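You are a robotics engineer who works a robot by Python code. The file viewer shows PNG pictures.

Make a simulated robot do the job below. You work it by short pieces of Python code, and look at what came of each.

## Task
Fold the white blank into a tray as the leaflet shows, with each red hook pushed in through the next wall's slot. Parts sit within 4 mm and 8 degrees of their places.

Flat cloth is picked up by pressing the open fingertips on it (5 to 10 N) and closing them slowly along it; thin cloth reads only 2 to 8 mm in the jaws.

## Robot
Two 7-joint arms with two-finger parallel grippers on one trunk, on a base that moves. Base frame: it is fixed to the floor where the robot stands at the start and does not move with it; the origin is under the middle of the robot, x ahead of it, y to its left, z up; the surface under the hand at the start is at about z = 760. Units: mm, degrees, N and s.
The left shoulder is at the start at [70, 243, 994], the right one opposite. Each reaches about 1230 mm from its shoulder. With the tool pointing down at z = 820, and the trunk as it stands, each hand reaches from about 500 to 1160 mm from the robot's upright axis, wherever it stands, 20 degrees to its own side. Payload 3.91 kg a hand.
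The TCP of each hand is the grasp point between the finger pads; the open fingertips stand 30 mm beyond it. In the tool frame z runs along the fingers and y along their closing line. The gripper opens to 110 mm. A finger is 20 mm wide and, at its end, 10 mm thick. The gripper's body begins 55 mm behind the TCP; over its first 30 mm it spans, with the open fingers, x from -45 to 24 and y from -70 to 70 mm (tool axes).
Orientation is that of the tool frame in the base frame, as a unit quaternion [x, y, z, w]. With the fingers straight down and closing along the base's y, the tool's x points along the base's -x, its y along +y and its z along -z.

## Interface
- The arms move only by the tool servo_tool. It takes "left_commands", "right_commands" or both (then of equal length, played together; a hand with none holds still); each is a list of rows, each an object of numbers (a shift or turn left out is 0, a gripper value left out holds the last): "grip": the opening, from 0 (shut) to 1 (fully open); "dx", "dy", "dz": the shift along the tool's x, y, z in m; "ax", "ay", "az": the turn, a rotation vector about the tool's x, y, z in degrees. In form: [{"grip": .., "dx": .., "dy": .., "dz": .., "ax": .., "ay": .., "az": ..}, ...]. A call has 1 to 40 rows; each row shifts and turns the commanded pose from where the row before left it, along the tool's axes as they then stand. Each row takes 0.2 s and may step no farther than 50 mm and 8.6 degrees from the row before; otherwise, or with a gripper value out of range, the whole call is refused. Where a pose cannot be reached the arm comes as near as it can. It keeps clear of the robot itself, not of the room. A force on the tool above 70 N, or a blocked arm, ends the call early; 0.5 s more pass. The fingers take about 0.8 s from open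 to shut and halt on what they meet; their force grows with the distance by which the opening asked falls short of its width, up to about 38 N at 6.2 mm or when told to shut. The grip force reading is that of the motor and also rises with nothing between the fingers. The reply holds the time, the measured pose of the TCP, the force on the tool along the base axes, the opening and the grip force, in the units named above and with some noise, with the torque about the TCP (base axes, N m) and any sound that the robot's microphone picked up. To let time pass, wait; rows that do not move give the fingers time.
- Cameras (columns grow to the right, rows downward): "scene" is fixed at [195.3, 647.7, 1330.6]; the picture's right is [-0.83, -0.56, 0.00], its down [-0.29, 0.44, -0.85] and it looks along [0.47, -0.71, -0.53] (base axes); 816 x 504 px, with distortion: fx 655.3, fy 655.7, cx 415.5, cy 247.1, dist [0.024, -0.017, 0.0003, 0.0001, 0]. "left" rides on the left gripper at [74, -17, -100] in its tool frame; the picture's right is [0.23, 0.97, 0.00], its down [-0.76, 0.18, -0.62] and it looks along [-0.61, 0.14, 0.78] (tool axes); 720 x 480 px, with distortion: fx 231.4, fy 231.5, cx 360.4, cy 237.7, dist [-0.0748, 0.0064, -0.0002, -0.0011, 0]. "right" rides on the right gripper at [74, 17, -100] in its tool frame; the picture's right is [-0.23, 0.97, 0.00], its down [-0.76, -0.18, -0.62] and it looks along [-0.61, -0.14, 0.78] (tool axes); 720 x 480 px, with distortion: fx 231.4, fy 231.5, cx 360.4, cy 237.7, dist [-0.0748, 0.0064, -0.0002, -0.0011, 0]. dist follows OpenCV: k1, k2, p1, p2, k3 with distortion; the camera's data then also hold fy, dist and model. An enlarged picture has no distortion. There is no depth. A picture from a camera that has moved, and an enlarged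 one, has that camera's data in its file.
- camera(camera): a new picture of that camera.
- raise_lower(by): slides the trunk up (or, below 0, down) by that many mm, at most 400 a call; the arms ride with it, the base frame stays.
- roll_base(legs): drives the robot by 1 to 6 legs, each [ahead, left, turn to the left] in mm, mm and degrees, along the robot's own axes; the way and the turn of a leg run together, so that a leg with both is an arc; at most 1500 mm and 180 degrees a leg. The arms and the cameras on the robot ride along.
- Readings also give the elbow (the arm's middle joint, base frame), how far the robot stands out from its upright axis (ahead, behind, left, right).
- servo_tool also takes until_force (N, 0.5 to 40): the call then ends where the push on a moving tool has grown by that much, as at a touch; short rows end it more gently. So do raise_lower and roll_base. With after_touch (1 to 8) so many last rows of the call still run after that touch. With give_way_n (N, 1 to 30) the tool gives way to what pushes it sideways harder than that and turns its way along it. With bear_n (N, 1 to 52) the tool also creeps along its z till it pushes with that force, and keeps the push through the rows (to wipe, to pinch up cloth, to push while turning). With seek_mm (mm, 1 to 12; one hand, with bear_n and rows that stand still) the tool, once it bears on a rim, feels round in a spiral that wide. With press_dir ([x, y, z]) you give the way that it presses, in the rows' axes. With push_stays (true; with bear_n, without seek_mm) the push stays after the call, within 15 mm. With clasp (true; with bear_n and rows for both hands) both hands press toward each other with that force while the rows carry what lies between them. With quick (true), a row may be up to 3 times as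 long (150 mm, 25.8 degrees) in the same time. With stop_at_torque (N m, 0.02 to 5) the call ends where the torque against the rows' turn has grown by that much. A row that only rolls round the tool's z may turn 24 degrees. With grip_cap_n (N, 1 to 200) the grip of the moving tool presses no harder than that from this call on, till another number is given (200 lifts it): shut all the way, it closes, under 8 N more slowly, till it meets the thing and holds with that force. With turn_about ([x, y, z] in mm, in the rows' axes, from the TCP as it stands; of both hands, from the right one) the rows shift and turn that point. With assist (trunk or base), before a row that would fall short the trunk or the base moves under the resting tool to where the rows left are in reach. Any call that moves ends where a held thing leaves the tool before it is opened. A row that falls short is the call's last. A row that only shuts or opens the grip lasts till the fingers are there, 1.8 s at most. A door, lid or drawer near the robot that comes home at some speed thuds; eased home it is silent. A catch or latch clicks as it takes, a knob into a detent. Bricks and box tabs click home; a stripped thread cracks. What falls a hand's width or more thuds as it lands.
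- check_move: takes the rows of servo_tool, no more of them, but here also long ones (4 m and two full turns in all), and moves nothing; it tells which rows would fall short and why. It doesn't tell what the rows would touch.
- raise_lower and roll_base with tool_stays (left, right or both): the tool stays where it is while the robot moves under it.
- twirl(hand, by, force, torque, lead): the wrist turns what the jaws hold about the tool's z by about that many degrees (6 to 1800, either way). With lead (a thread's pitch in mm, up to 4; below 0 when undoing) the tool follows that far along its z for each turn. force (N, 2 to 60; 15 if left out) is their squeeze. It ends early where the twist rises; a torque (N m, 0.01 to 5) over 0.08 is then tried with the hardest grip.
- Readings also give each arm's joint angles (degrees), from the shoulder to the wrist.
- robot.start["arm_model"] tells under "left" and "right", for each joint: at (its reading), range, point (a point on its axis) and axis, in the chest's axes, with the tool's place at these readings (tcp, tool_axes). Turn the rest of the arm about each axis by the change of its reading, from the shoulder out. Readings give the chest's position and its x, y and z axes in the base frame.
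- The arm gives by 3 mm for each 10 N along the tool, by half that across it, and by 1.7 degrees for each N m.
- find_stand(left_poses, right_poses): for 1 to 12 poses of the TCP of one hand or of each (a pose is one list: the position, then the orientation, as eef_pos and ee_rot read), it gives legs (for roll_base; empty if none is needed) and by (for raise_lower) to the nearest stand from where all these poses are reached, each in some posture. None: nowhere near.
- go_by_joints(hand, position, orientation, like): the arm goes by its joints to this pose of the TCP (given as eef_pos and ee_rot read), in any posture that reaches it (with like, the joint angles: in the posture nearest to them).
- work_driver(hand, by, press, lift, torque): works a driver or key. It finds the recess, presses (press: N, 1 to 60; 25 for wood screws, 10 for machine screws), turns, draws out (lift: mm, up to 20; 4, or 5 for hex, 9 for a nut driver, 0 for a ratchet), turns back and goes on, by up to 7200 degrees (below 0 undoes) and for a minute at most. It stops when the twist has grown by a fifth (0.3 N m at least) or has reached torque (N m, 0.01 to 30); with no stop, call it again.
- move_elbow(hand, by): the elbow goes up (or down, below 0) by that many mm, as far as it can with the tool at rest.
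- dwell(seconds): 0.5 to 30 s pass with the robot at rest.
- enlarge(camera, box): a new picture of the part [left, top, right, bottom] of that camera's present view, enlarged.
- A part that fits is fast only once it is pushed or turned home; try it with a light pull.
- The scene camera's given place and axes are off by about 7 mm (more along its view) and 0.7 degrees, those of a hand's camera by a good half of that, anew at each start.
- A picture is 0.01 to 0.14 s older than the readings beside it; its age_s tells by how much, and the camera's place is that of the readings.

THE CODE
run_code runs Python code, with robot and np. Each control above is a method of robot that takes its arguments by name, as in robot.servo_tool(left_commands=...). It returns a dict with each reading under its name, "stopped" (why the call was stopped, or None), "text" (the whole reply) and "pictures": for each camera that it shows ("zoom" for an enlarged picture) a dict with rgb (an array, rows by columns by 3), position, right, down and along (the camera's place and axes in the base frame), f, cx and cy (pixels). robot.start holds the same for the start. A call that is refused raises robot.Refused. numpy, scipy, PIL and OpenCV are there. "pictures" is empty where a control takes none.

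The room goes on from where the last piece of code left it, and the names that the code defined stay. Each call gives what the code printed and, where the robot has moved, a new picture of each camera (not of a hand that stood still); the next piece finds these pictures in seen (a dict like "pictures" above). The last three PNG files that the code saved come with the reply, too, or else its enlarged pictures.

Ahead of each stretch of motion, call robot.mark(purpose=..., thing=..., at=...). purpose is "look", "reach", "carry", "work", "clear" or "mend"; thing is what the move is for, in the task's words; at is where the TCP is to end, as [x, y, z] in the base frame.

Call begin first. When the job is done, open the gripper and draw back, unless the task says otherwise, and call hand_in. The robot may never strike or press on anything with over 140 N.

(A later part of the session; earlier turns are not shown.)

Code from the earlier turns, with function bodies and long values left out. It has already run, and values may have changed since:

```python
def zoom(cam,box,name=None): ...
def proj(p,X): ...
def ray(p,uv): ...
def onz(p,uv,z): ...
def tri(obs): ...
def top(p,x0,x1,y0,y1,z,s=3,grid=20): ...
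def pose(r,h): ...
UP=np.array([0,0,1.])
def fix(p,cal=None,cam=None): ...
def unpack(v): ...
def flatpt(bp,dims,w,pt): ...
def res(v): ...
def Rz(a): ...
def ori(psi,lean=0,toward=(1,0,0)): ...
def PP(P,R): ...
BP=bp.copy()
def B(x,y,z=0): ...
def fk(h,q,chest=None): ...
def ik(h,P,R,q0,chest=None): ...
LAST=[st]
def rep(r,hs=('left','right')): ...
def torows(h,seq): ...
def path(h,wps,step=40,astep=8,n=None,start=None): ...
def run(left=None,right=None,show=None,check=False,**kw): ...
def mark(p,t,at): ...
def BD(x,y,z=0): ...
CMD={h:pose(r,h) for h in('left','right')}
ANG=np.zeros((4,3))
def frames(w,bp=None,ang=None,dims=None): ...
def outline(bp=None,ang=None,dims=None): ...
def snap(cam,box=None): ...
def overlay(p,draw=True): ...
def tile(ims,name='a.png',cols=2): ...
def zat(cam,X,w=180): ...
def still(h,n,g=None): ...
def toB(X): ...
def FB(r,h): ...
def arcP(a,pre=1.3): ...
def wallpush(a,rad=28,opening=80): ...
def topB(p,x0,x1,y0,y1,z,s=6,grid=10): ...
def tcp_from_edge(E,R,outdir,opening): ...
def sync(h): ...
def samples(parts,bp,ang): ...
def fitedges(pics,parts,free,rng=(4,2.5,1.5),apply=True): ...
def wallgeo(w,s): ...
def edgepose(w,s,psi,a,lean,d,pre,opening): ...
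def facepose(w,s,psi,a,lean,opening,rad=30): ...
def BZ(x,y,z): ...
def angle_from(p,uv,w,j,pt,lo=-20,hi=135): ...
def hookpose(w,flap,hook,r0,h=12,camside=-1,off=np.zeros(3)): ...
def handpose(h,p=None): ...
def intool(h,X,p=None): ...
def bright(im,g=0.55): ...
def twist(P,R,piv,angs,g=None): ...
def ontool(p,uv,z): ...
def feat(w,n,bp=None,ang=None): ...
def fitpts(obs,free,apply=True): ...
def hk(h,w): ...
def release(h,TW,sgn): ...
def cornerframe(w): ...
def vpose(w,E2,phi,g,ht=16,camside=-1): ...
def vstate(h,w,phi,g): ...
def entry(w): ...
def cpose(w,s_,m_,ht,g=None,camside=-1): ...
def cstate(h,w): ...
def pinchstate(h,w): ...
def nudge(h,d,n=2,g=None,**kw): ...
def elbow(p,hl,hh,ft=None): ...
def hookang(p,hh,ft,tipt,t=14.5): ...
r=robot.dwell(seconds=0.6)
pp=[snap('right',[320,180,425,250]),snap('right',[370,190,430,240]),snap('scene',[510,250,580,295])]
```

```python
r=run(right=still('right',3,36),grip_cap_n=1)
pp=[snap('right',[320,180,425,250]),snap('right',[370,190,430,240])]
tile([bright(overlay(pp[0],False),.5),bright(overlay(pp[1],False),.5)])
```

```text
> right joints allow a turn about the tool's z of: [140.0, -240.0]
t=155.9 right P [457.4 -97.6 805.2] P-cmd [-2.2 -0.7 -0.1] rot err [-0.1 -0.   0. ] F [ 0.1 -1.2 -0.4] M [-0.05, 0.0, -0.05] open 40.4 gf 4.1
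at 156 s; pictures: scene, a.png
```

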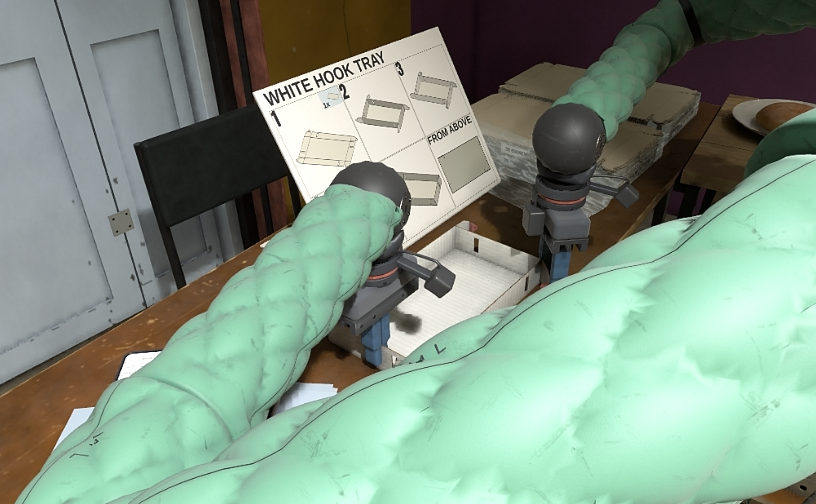

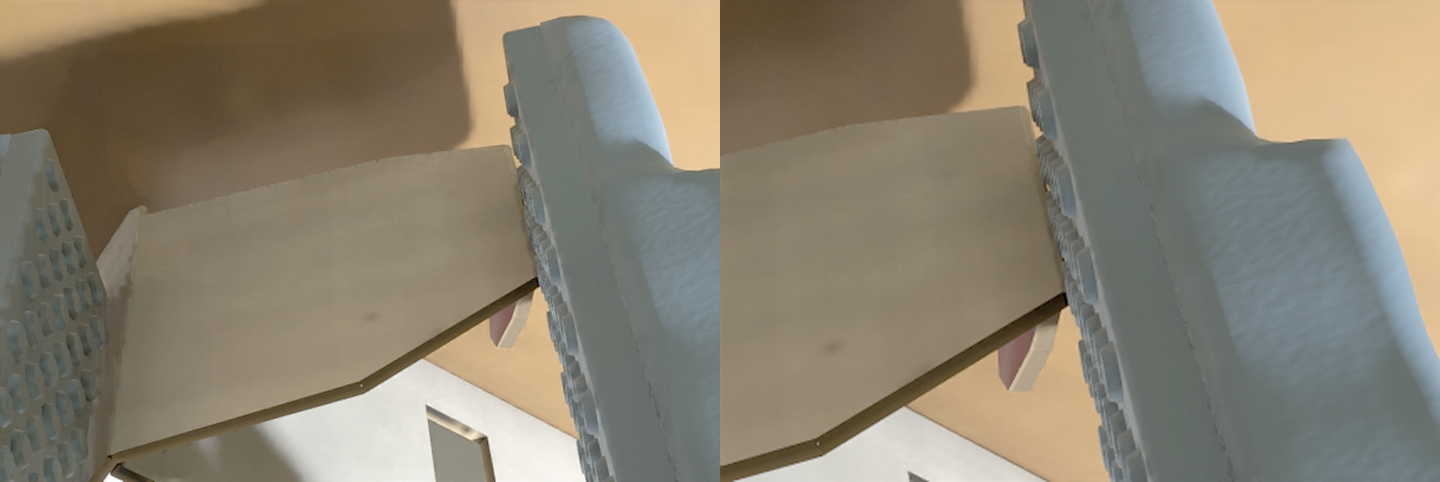

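```python
P,R=CMD['right'];TW=(P,R,np.array([-8.1,-18.6,0]))
r=run(right=twist(*TW,[6,12,18,24]),grip_cap_n=3,show=['left','right'])
pp=[snap('right',[320,180,425,250]),snap('scene',[510,250,580,295])]
tile([bright(overlay(pp[0],False),.5),bright(overlay(pp[1],False),.6)])
```

```text
STOPPED: stopped in row 4 (right hand): the held thing left the tool; the commanded pose is now the measured one
  > right joints allow a turn about the tool's z of: [110.0, -270.0]
  > stopped in row 4 (right hand): the held thing left the tool; the commanded pose is now the measured one
t=157.6 left P [572.  167.7 803.5] P-cmd [ 2.9 -1.1 -1.3] rot err [-0.  -0.5 -0. ] F [1.6 2.6 1.3] M [0.05, 0.0, -0.01] open 0.5 gf 37.6
t=157.6 right P [460.7 -91.3 803.9] P-cmd [-4.1 -1.  -1.4] rot err [-0.4  0.1  0. ] F [-1.  -2.6 -0.3] M [-0.03, 0.01, -0.07] open 34.9 gf 1.7
at 158 s; pictures: scene, right, a.png
```

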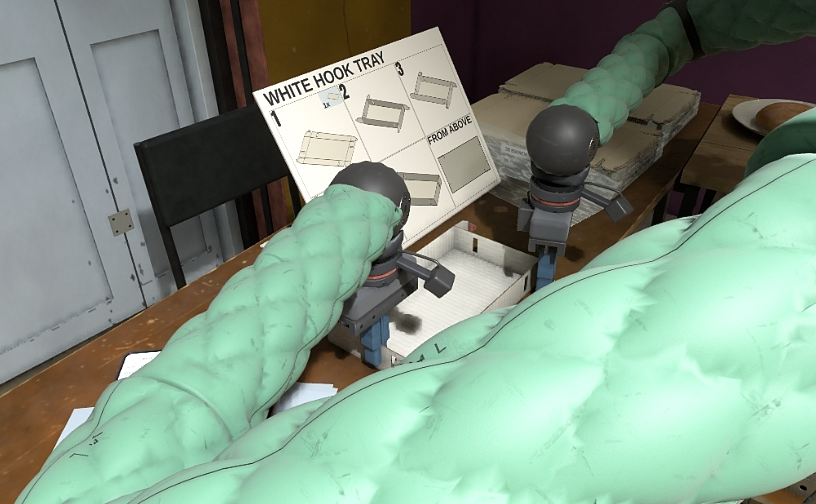

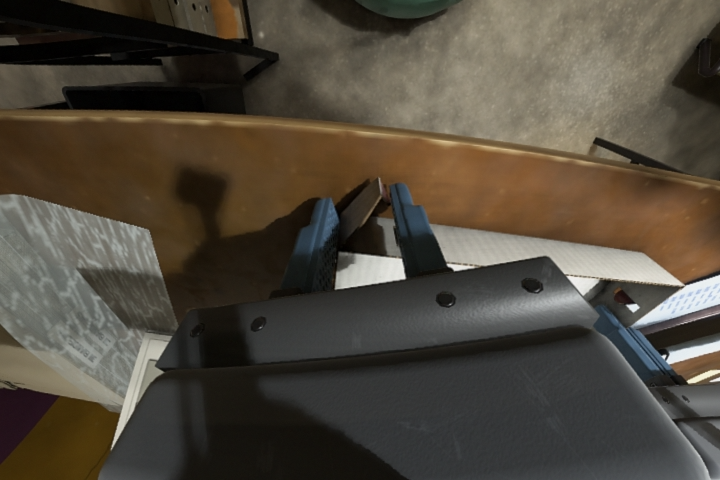

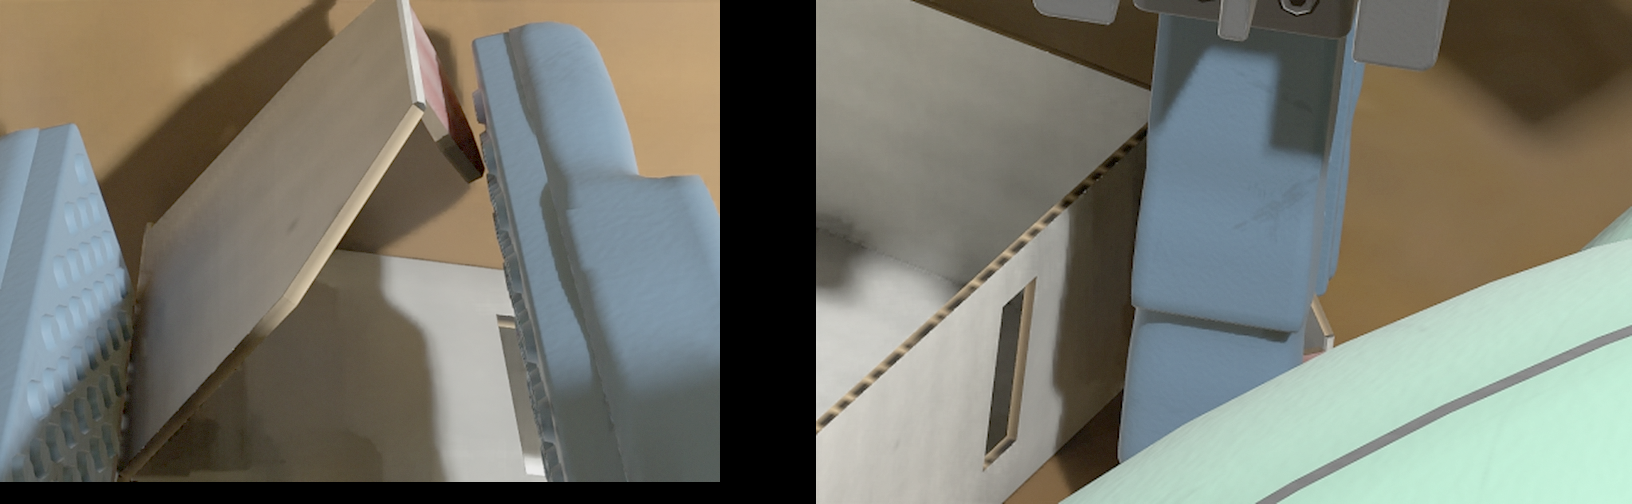

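```python
CMD['right']=pose(LAST[0],'right');P,R=CMD['right']
PH,GG=60,41
mark('mend','flap of the right wall',vpose(1,(14,32),PH,GG,14)[0])
seq=[(P+R.apply([1,-2,0]),R,46),(P+R.apply([2,-3,0])+UP*10,R,46)]
seq+=path('right',[(P+R.apply([4,-8,0])+UP*33,R,GG),vpose(1,(25,-29),PH,GG,48),vpose(1,(25,-34),PH,GG,16)],step=16,start=seq[-1][:2])
r=run(right=seq,grip_cap_n=200);vstate('right',1,PH,GG)
CMD['right']=(handpose('right')[0],CMD['right'][1])
r=run(right=[vpose(1,E,PH,GG,15) for E in((25,-25),(24,-14),(22.5,-3),(20.5,8),(18.5,17),(16.5,25),(15,30),(14.5,32))],show=['left','right'])
vstate('right',1,PH,GG)
ANG[1]=[89,66,62]
pp=[snap('right',[270,150,480,290]),snap('scene',[510,250,580,295])]
tile([bright(overlay(pp[0]),.5),bright(overlay(pp[1],False),.6)])
```

```text
> right joints allow a turn about the tool's z of: [120.0, -250.0]
t=160.3 right P [ 449.4 -165.3  804.5] P-cmd [ 0.7 -2.6 -1. ] rot err [ 0.1 -0.2 -0.1] F [-0.2 -0.7 -0.4] M [0.0, 0.0, 0.01] open 41.0 gf 0.0
E1 [  2.1 -74. ] E2 [ 22.6 -38.5] tip h 16.2
  > right joints allow a turn about the tool's z of: [120.0, -260.0]
t=162.2 left P [571.8 168.  805.1] P-cmd [ 2.7 -0.8  0.3] rot err [-0.1 -0.5 -0.1] F [1.2 0.  0.7] M [-0.03, -0.03, 0.03] open 0.5 gf 37.8
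t=162.2 right P [461.6 -94.4 804.3] P-cmd [-2.6  3.2 -0.2] rot err [-0.1 -0.2 -0.1] F [-0.4 -0.4  0. ] M [-0.03, 0.01, 0.02] open 40.8 gf 0.0
E1 [-5.4 -0.8] E2 [15.1 34.7] tip h 14.7
at 162 s; pictures: scene, right, a.png
```

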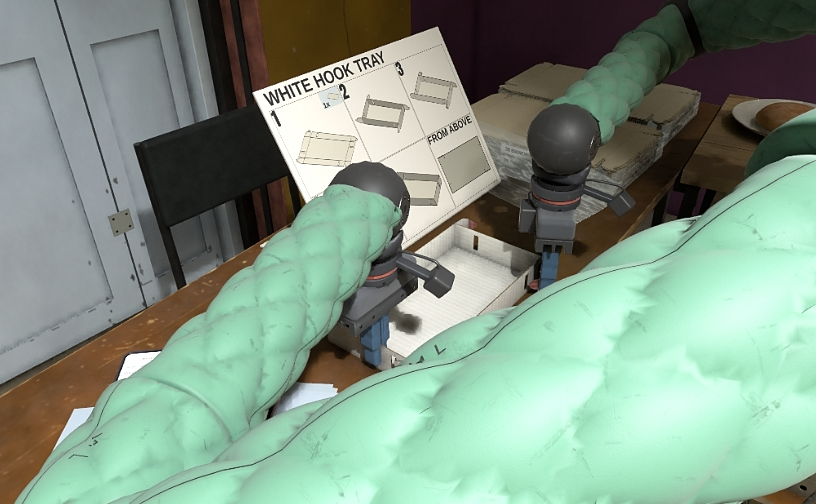

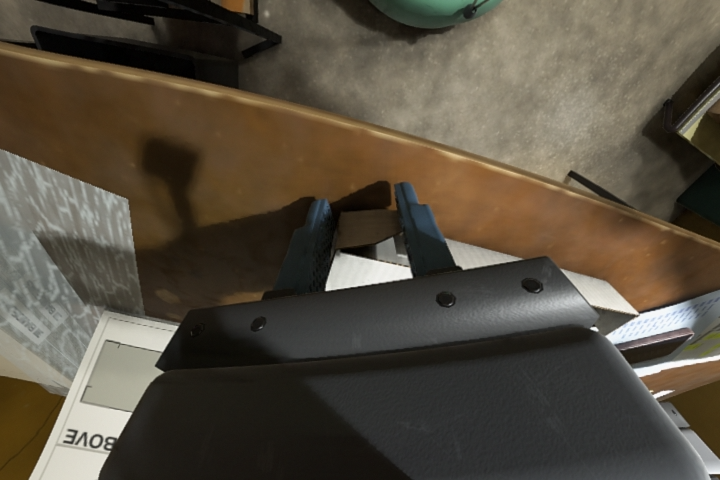

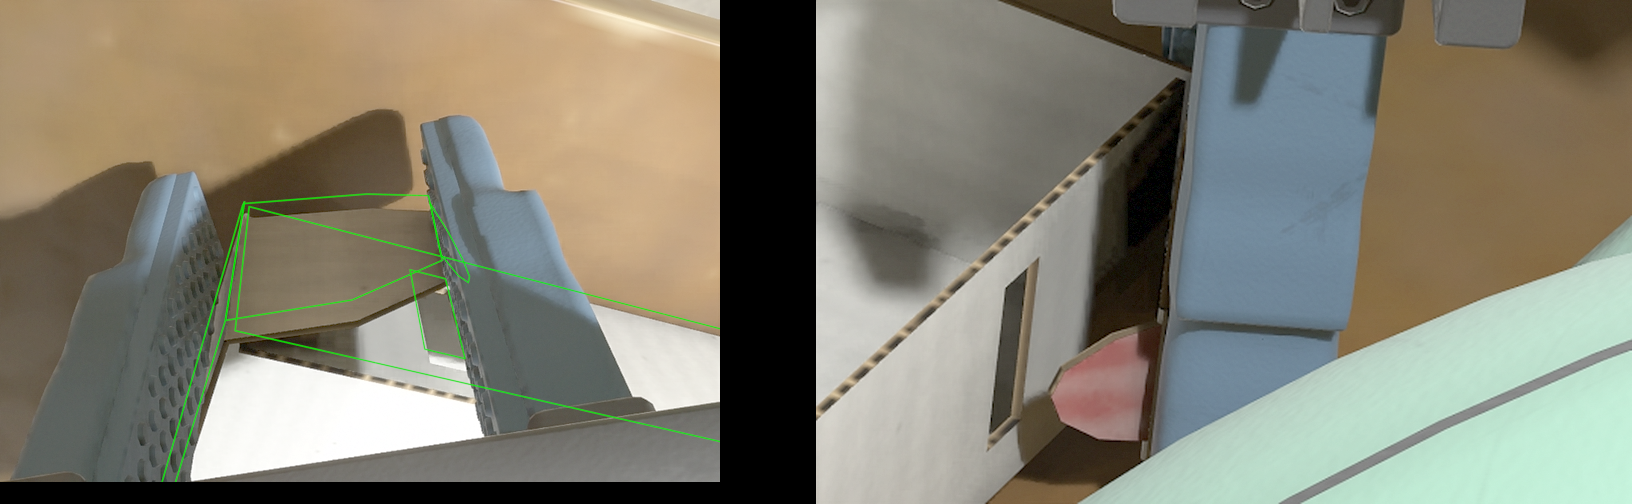

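```python
fitpts([(pp[0],1,dict(ft=(226,342),fr=(245,215),sh=(357,324),sl=(375,209))),(pp[0],2,dict(so_n=(431,362),corner=(241,349)))],['x','y','z',(1,0),(1,1)])
pinchstate('right',1);vstate('right',1,PH,40.8)
keep=BP.copy()
fitpts([(pp[1],1,dict(tip=(236,396),hh=(346,314),hl=(329,458))),(pp[1],2,dict(so_n=(220,258),so_f=(189,285),si_f=(171,447),si_n=(203,419),corner=(365,80)))],['x','y',(1,1),(1,2)]);entry(1)
BP[:]=keep
```

```text
rms 0.44 BP [566.   27.8 762.7  -4.4] ANG [[90.0, 0.0, 64.0], [89.0, 67.0, 62.0], [90.0, 89.0, 54.0], [90.0, 88.0, 49.0]]
flap hinge [ -6.7 -16.8  19.5] elbow [-11.4  21.   20.5] half opening 20.4
E1 [-4.6 -2. ] E2 [15.8 33.4] tip h 11.4
rms 0.21 BP [564.4  26.9 762.7  -4.4] ANG [[90.0, 0.0, 64.0], [89.0, 67.0, 61.0], [90.0, 89.0, 54.0], [90.0, 88.0, 49.0]]
flap 76.5 tip meets wall at 45.6 height 20.7 slot 37.4..45.6
at 162 s; pictures: none, as the robot has not moved
```

```python
E0=vstate('right',1,PH,40.8); OFF=CMD['right'][0]-vpose(1,E0,PH,GG,12)[0]
def vp(w,E,ph,g=None,ht=12):
    q=vpose(w,E,ph,GG,ht); return q[0]+OFF,q[1],g
mark('work','flap of the right wall',vp(1,(-1,39),88)[0])
r=run(right=[vp(1,E,PH) for E in((14.5,31.6),(12,31.1),(9.5,31.1),(7,31.1))])
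vstate('right',1,PH,40.8)
ANG[1]=[85,80,61]
pp=[snap('right',[270,150,480,290]),snap('scene',[510,250,580,295])]
tile([bright(overlay(pp[0]),.5),bright(overlay(pp[1],False),.6),bright(overlay(snap('left',[0,10,90,70]),False),.6)])
```

```text
E1 [-4.6 -2. ] E2 [15.8 33.4] tip h 11.4
  > right joints allow a turn about the tool's z of: [130.0, -260.0]
t=163.5 right P [472.4 -96.  805.7] P-cmd [-0.3  4.6  1.2] rot err [ 0.1 -0.2 -0.1] F [-0.4 -0.2 -0.1] M [-0.01, -0.02, -0.01] open 40.6 gf 0.5
E1 [-13.3  -4.3] E2 [ 7.1 31. ] tip h 12.6
at 163 s; pictures: scene, right, a.png
```

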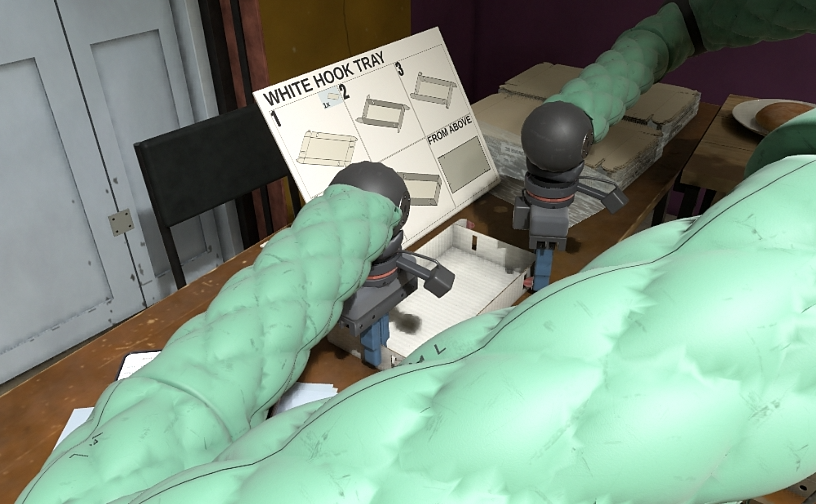

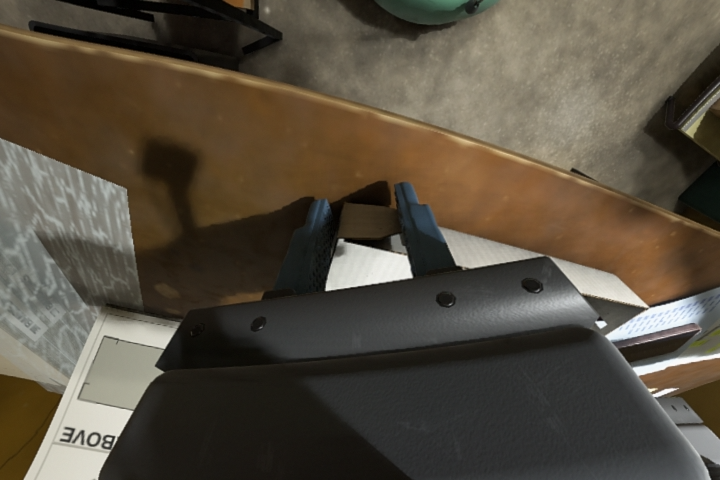

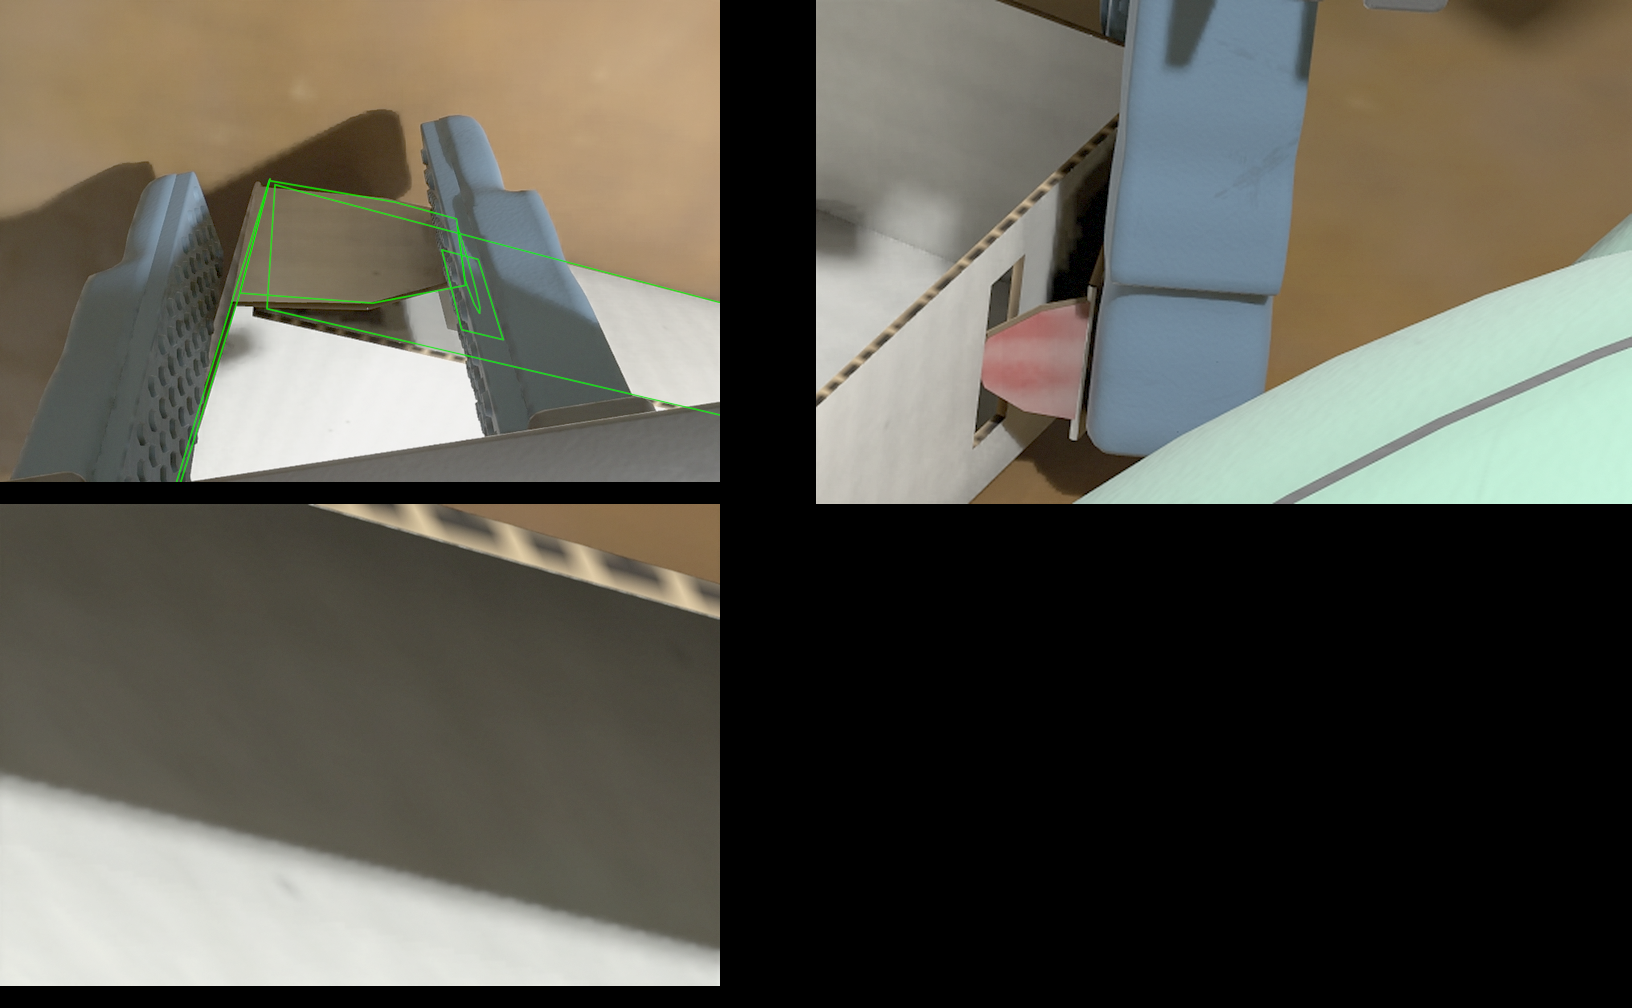

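```python
fitpts([(pp[0],1,dict(ft=(235,304),fr=(259,186),sh=(368,307),sl=(390,199))),(pp[0],2,dict(so_n=(447,326),corner=(254,313)))],['x','y','z',(1,0),(1,1)])
pinchstate('right',1);vstate('right',1,PH,40.6)
tile([bright(overlay(snap('scene',[515,268,545,293]),False),.6),bright(overlay(snap('right',[375,205,420,255]),False),.5)])
```

```text
rms 0.44 BP [567.1  25.9 762.8  -4.4] ANG [[90.0, 0.0, 64.0], [87.0, 78.0, 61.0], [90.0, 89.0, 54.0], [90.0, 88.0, 49.0]]
flap hinge [ -0.4 -13.   20.5] elbow [-11.8  23.3  20.6] half opening 20.3
E1 [-11.9  -2.5] E2 [ 8.4 32.7] tip h 12.5
at 163 s; pictures: a.png
```

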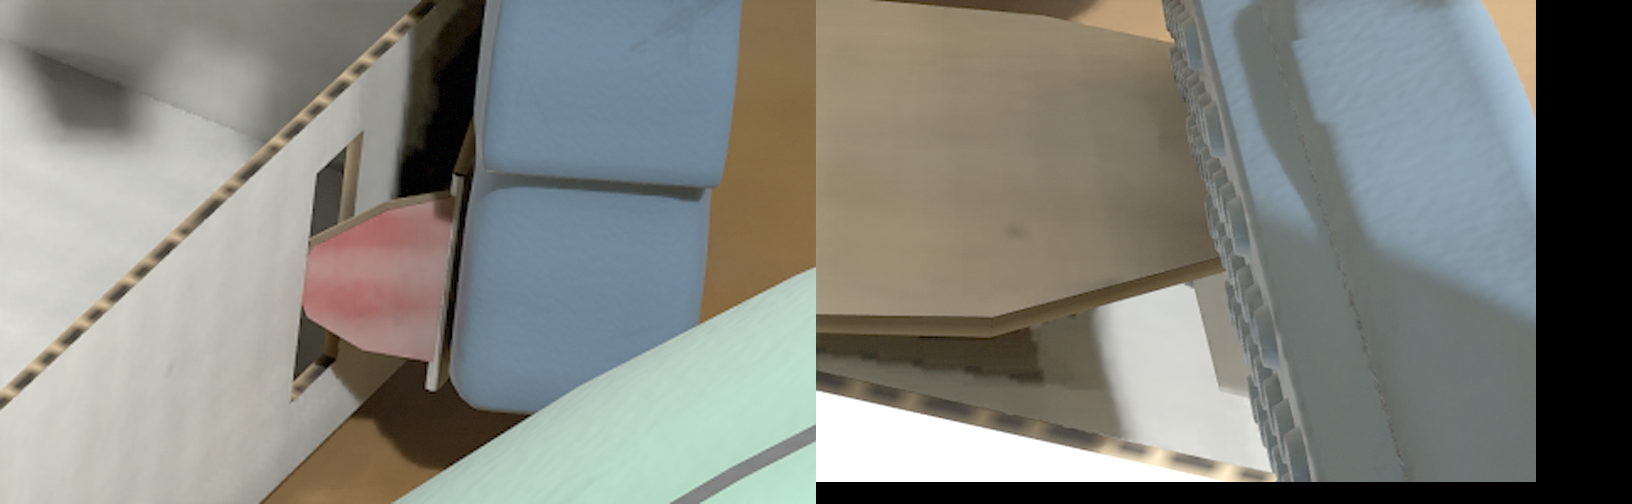

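```python
GG=40.6;E0=vstate('right',1,PH,GG); OFF=CMD['right'][0]-vpose(1,E0,PH,GG,12)[0]
r=run(right=[vp(1,(s_,m1+GG*np.sin(np.radians(ph))),ph) for s_,m1,ph in((7,-2.4,62),(5.8,-1.8,66),(5.3,-1.2,71),(5.2,-0.8,76),(5.2,-0.7,79))]);PH=79
vstate('right',1,PH,GG)
ANG[1]=[90,82,61]
pp=[snap('right',[320,180,425,250]),snap('scene',[515,263,550,291])]
tile([bright(overlay(pp[0]),.5),bright(overlay(pp[1],False),.6)])
```

```text
E1 [-11.9  -2.5] E2 [ 8.4 32.7] tip h 12.5
  > right joints allow a turn about the tool's z of: [110.0, -280.0]
t=164.9 right P [469.3 -89.2 805.4] P-cmd [0.3 3.9 0.9] rot err [ 0.1 -0.3  0.1] F [-0.1 -1.8  0. ] M [-0.02, -0.03, -0.01] open 40.6 gf 0.0
E1 [-3.9 -1.6] E2 [ 3.8 38.3] tip h 11.7
at 165 s; pictures: scene, right, a.png
```

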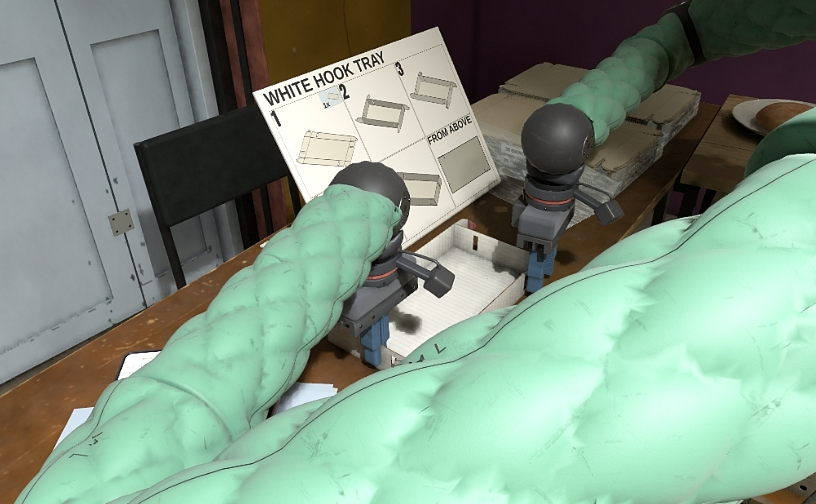

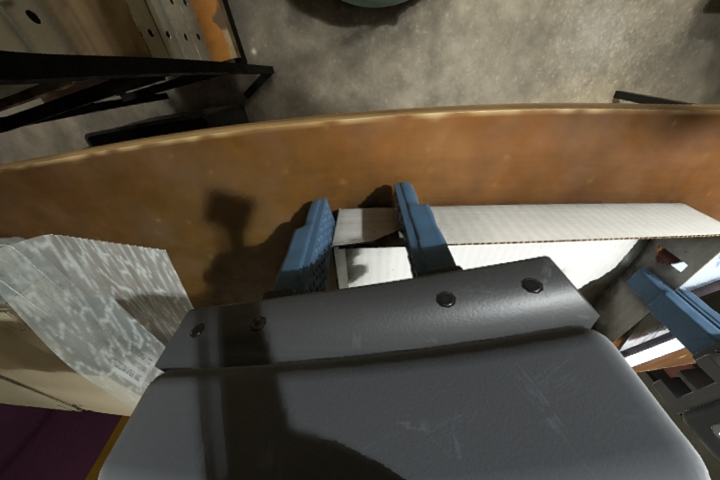

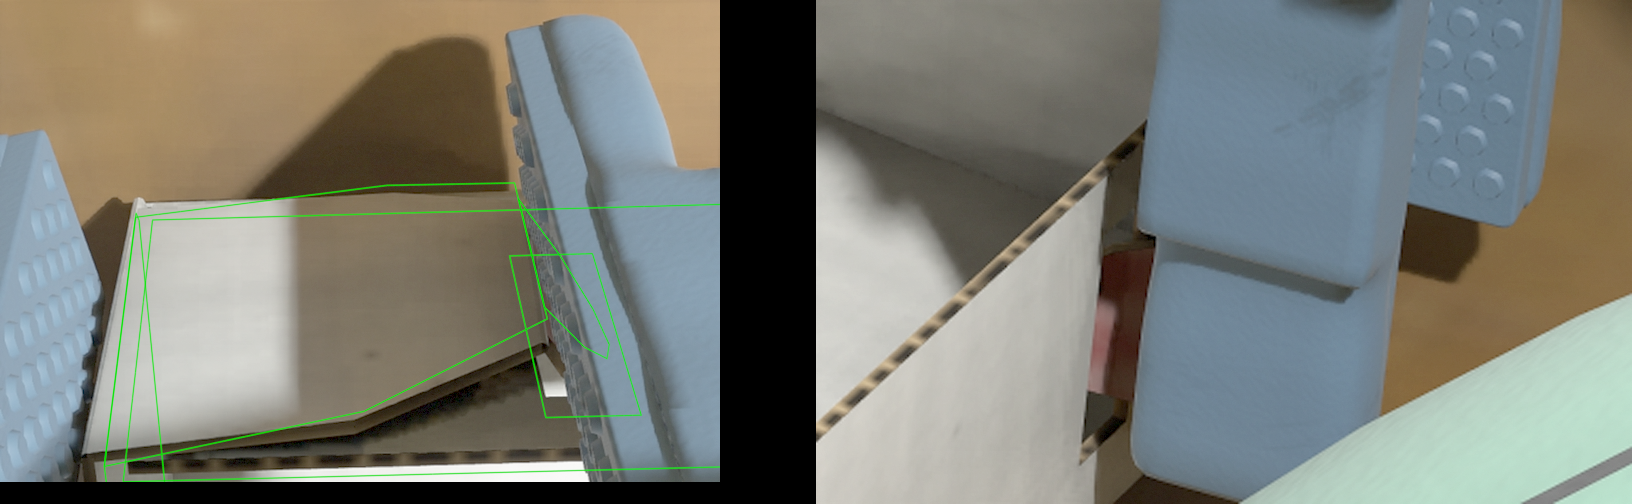

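```python
fitpts([(pp[0],1,dict(ft=(86,460),fr=(143,207),sh=(355,428),sl=(393,194),hh=(546,349),hl=(517,193))),(pp[0],2,dict(so_n=(548,398),corner=(128,468)))],['x','y','z','yaw',(1,0),(1,1)])
pinchstate('right',1);vstate('right',1,PH,GG)
```

```text
rms 0.34 BP [564.3  27.6 762.9  -3.7] ANG [[90.0, 0.0, 64.0], [88.0, 86.0, 61.0], [90.0, 89.0, 54.0], [90.0, 88.0, 49.0]]
flap hinge [ -5.  -18.1  19.7] elbow [-9.2 19.7 20.1] half opening 20.3
E1 [-5.4 -2. ] E2 [ 2.3 37.9] tip h 11.6
at 165 s; pictures: none, as the robot has not moved
```

```python
P,R=CMD['right']; q=twist(P,R,np.array([-10,20.3,0]),[1.5])[0]
r=run(right=[(q[0]+R.apply([0,1.4,0]),q[1],None)]*2)
pp=[snap('right',[320,180,425,250]),snap('scene',[515,263,550,291])]
tile([bright(overlay(pp[0],False),.5),bright(overlay(pp[1],False),.6)])
```

```text
> right joints allow a turn about the tool's z of: [100.0, -280.0]
t=165.4 right P [468.1 -87.5 804.7] P-cmd [-0.2  4.   0.2] rot err [-0.1 -0.2  0.1] F [-0.6 -0.7  0.3] M [-0.02, 0.0, -0.01] open 41.2 gf 0.9
at 165 s; pictures: scene, a.png
```

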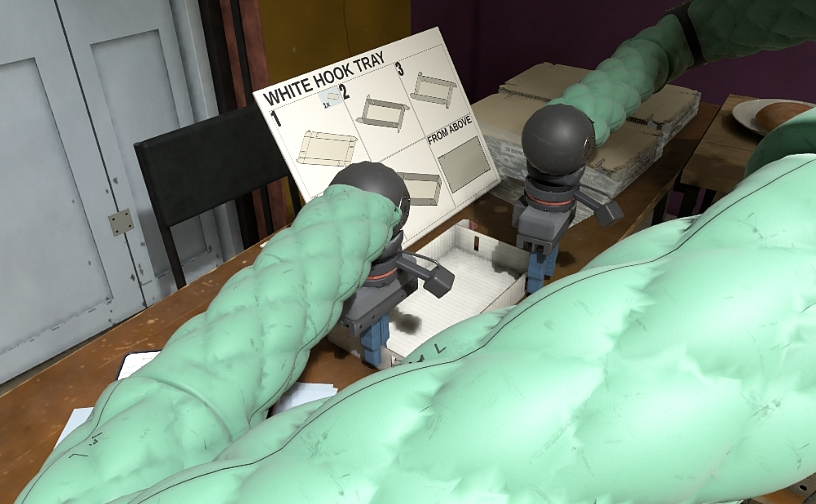

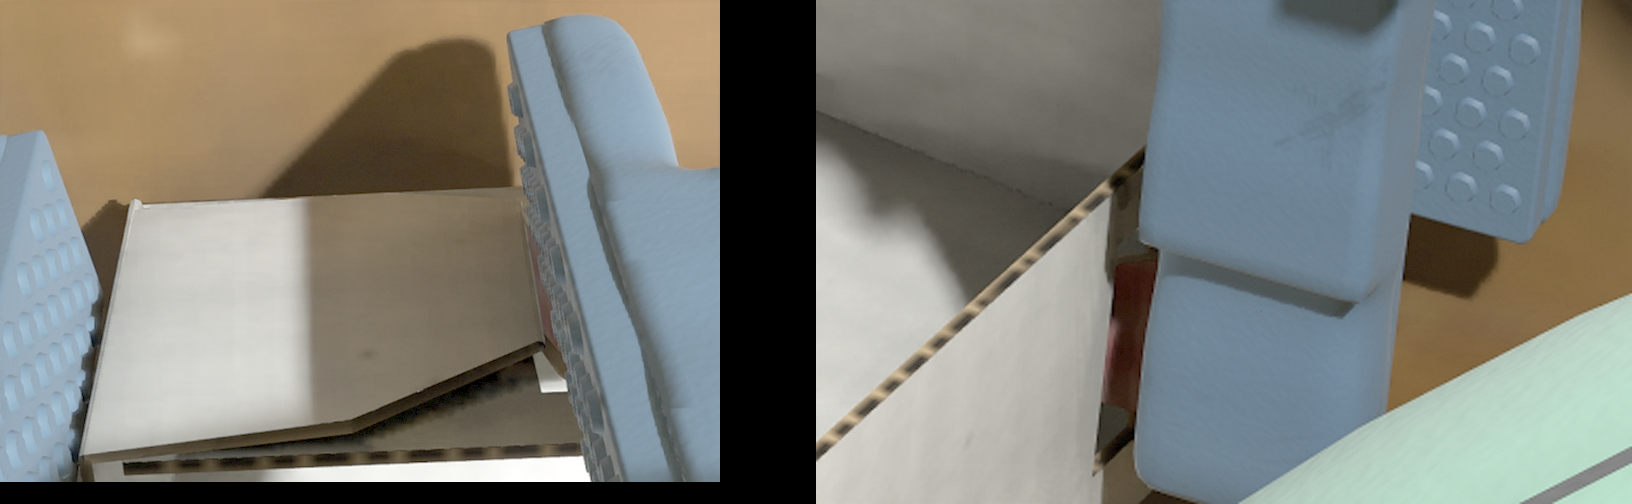

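```python
r=nudge('right',[0,2.0,0],2,show=['left','right'])
pp=[snap('right',[320,180,425,250]),snap('scene',[515,263,550,291])]
tile([bright(overlay(pp[0],False),.5),bright(overlay(pp[1],False),.6)])
```

```text
> right joints allow a turn about the tool's z of: [100.0, -280.0]
t=165.9 left P [570.7 168.  803.7] P-cmd [ 1.6 -0.8 -1.1] rot err [-0.  -0.3 -0.1] F [-0.4  1.9  1.7] M [0.05, -0.02, -0.11] open 0.5 gf 37.6
t=165.9 right P [467.  -86.2 806. ] P-cmd [-1.1  3.3  1.5] rot err [-0.1 -0.2  0.1] F [-0.5 -2.2 -0.1] M [0.01, 0.01, 0.0] open 41.3 gf 0.9
at 166 s; pictures: scene, a.png
```

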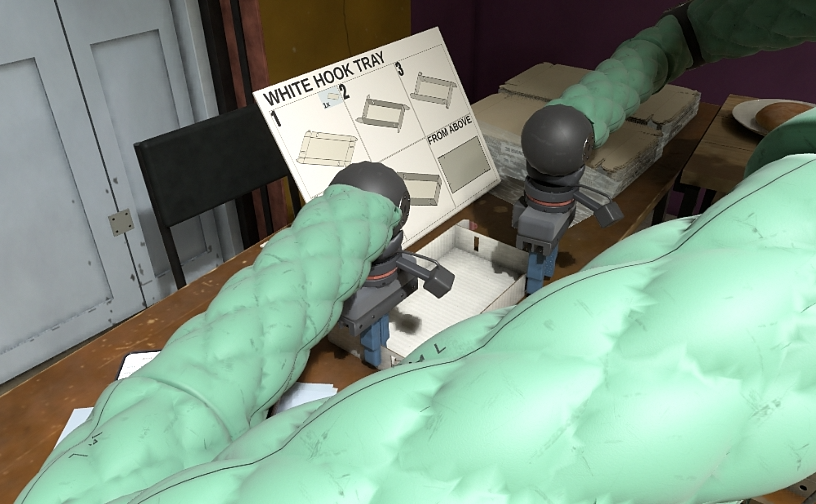

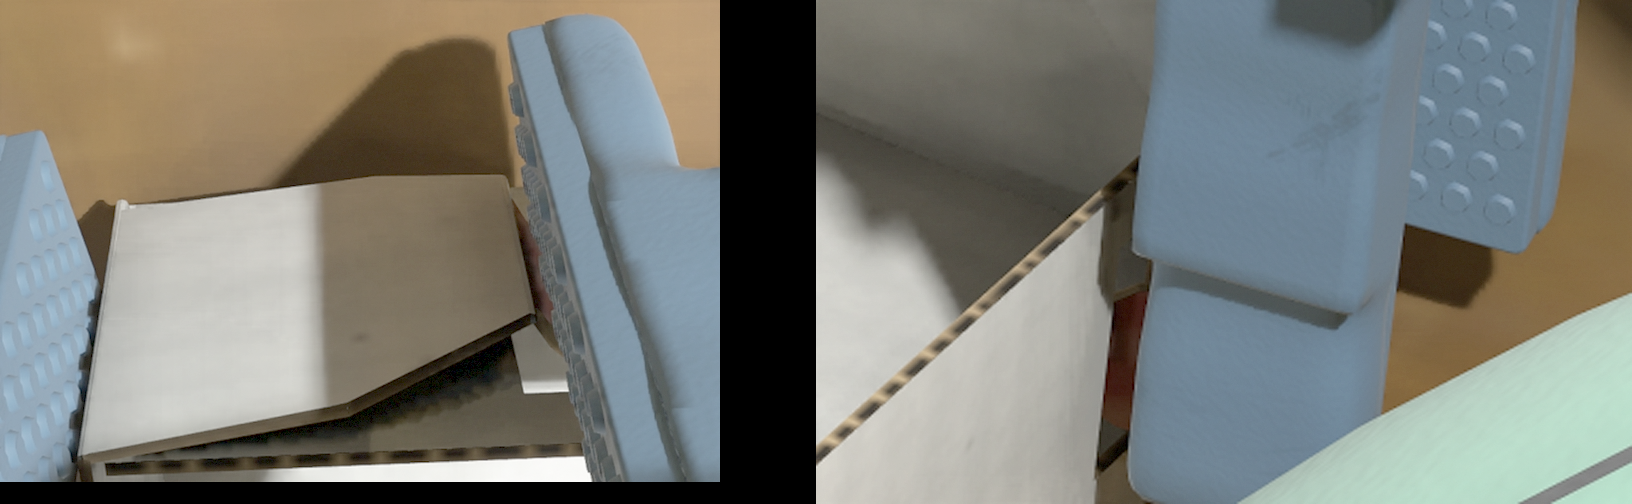

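```python
r=run(right=still('right',2,38.2),show=['left','right'])
pp=[snap('right',[320,185,425,255]),snap('scene',[515,263,550,291])]
tile([bright(overlay(pp[0],False),.5),bright(overlay(pp[1],False),.6)])
```

```text
> right joints allow a turn about the tool's z of: [100.0, -280.0]
t=166.9 left P [570.7 167.7 804.6] P-cmd [ 1.6 -1.1 -0.2] rot err [-0.  -0.3 -0.2] F [0.3 3.6 1. ] M [0.05, 0.05, -0.15] open 0.5 gf 38.0
t=166.9 right P [466.7 -85.6 805.7] P-cmd [-1.4  3.9  1.2] rot err [-0.4 -0.2  0. ] F [-0.6 -4.7 -0.7] M [-0.16, 0.02, -0.06] open 39.5 gf 8.2
at 167 s; pictures: scene, a.png
```

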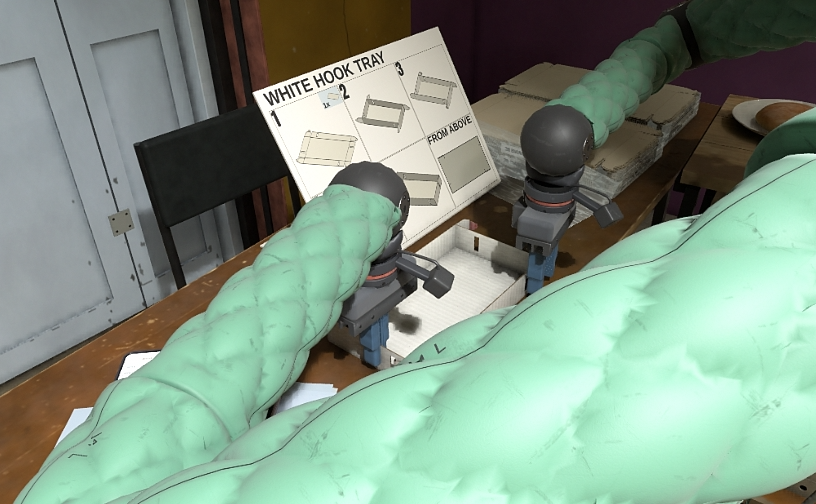

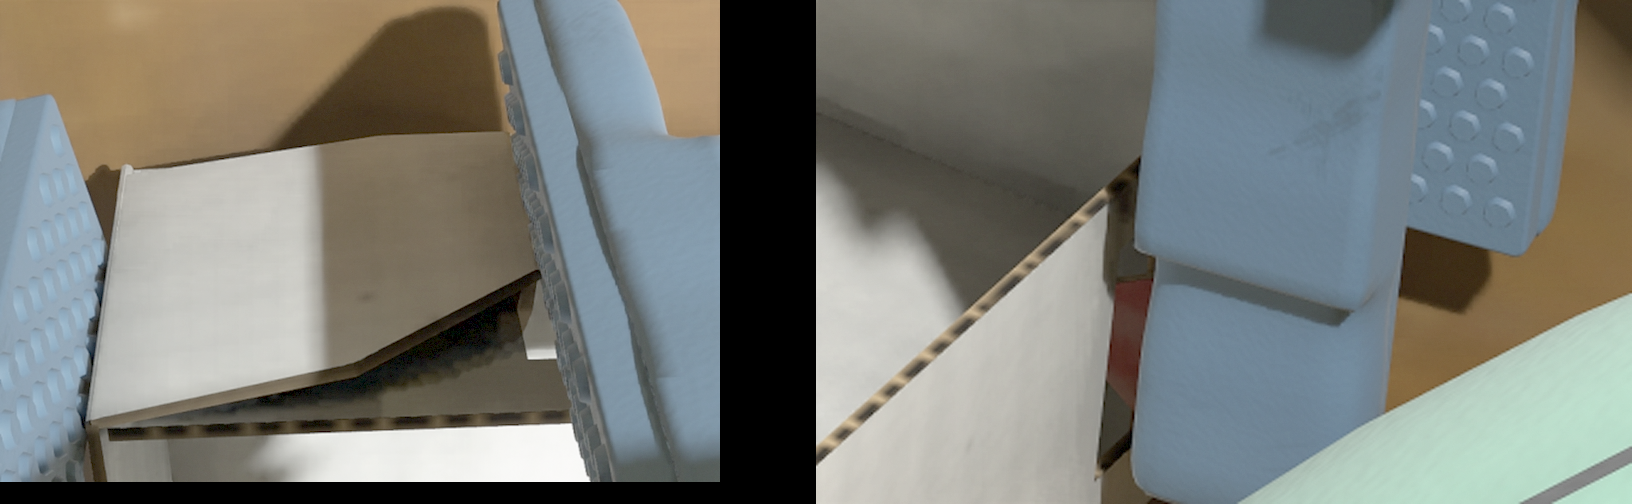

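```python
P,R=CMD['right'];TW=(P+R.apply([0,-1.3,0]),R,np.array([-5.5,-19,0]))
r=run(right=twist(*TW,[2.5,5,7,8.5,8.5]),show=['left','right'])
pp=[snap('right',[320,185,425,255]),snap('scene',[505,255,550,291])]
tile([bright(overlay(pp[0],False),.5),bright(overlay(pp[1],False),.6)])
```

```text
> right joints allow a turn about the tool's z of: [100.0, -290.0]
t=168.2 left P [571.  167.2 804.6] P-cmd [ 1.9 -1.6 -0.2] rot err [-0.1 -0.2 -0. ] F [3.  1.8 2.1] M [0.1, -0.01, 0.05] open 0.5 gf 38.8
t=168.2 right P [470.4 -85.1 805.9] P-cmd [-0.7  4.8  1.4] rot err [-0.3  0.   0.4] F [-2.1 -2.7  0.3] M [-0.16, -0.08, 0.3] open 39.3 gf 6.8
at 168 s; pictures: scene, right, a.png
```

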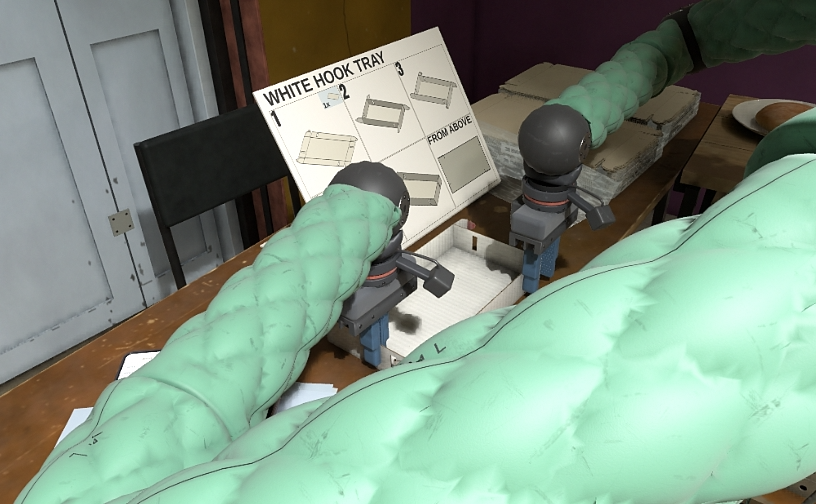

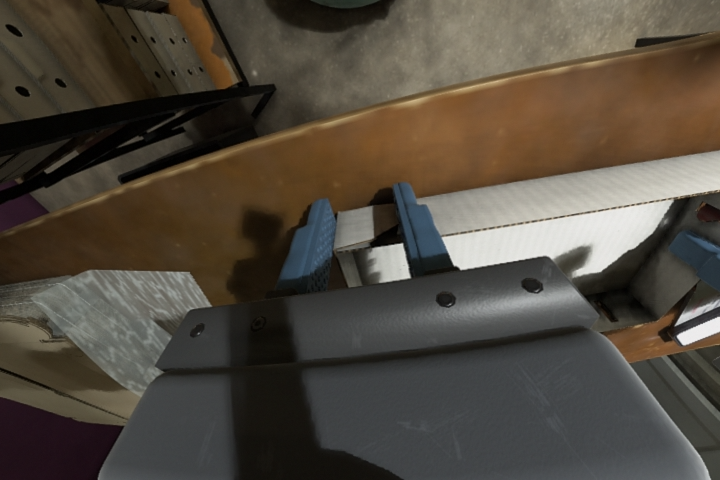

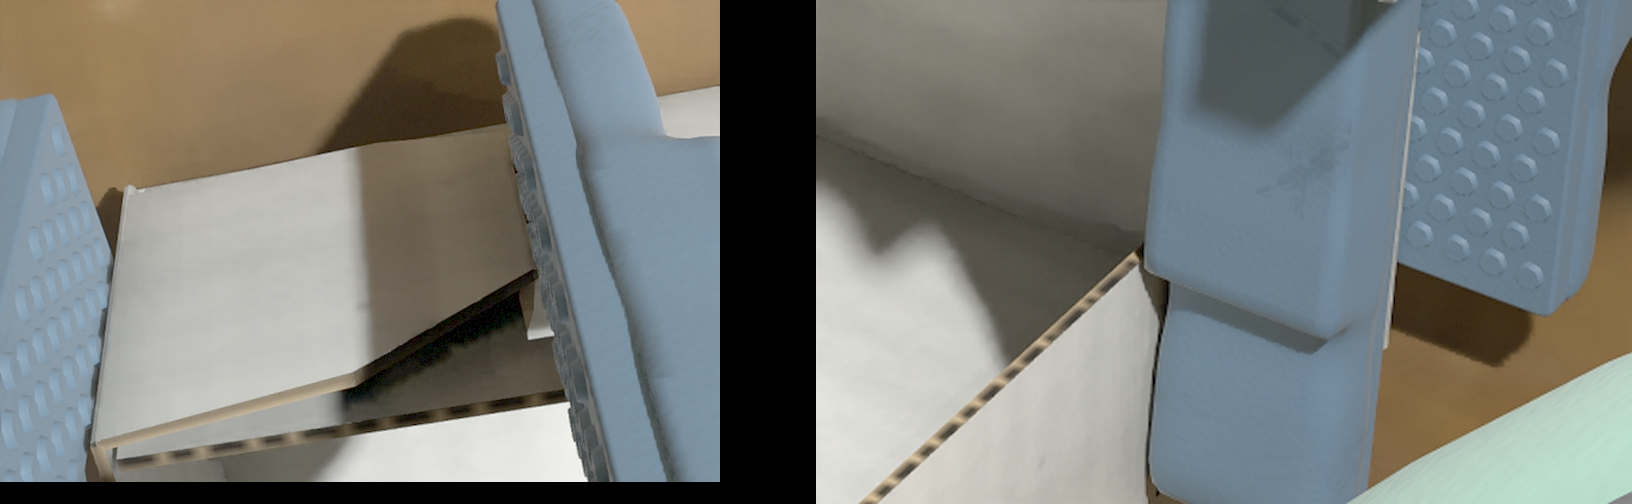

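```python
P,R=CMD['right']
mark('mend','flap of the right wall',vpose(1,(14,32),60,41,14)[0])
PH,GG=60,41; BP[:]=[566,27.3,762.7,-4.2]
seq=[(P+R.apply([3,-1.5,0]),R*Rz(-4),None),(P+R.apply([7,-2,0]),R*Rz(-10),50),(P+R.apply([11,-4,0])+UP*10,R*Rz(-16),50),(P+R.apply([13,-9,0])+UP*33,R*Rz(-22),50)]
seq+=path('right',[vp(1,(26,-16),PH,GG,46),vp(1,(26,-24),PH,GG,14)],step=16,start=seq[-1][:2])
r=run(right=seq);E0=vstate('right',1,PH,GG)
ANG[1]=[64,22,61]
pp=[snap('right',[270,150,480,290]),snap('scene',[500,235,600,300])]
tile([bright(overlay(pp[0]),.5),bright(overlay(pp[1]),.6)])
```

```text
> right joints allow a turn about the tool's z of: [130.0, -250.0]
t=170.7 right P [ 450.7 -150.7  807.4] P-cmd [0.4 4.2 1. ] rot err [ 0.1  0.1 -0. ] F [0.3 0.2 0.5] M [0.03, -0.02, -0.03] open 40.9 gf 0.1
E1 [  4.5 -58.8] E2 [ 25.  -23.3] tip h 12.6
at 171 s; pictures: scene, right, a.png
```

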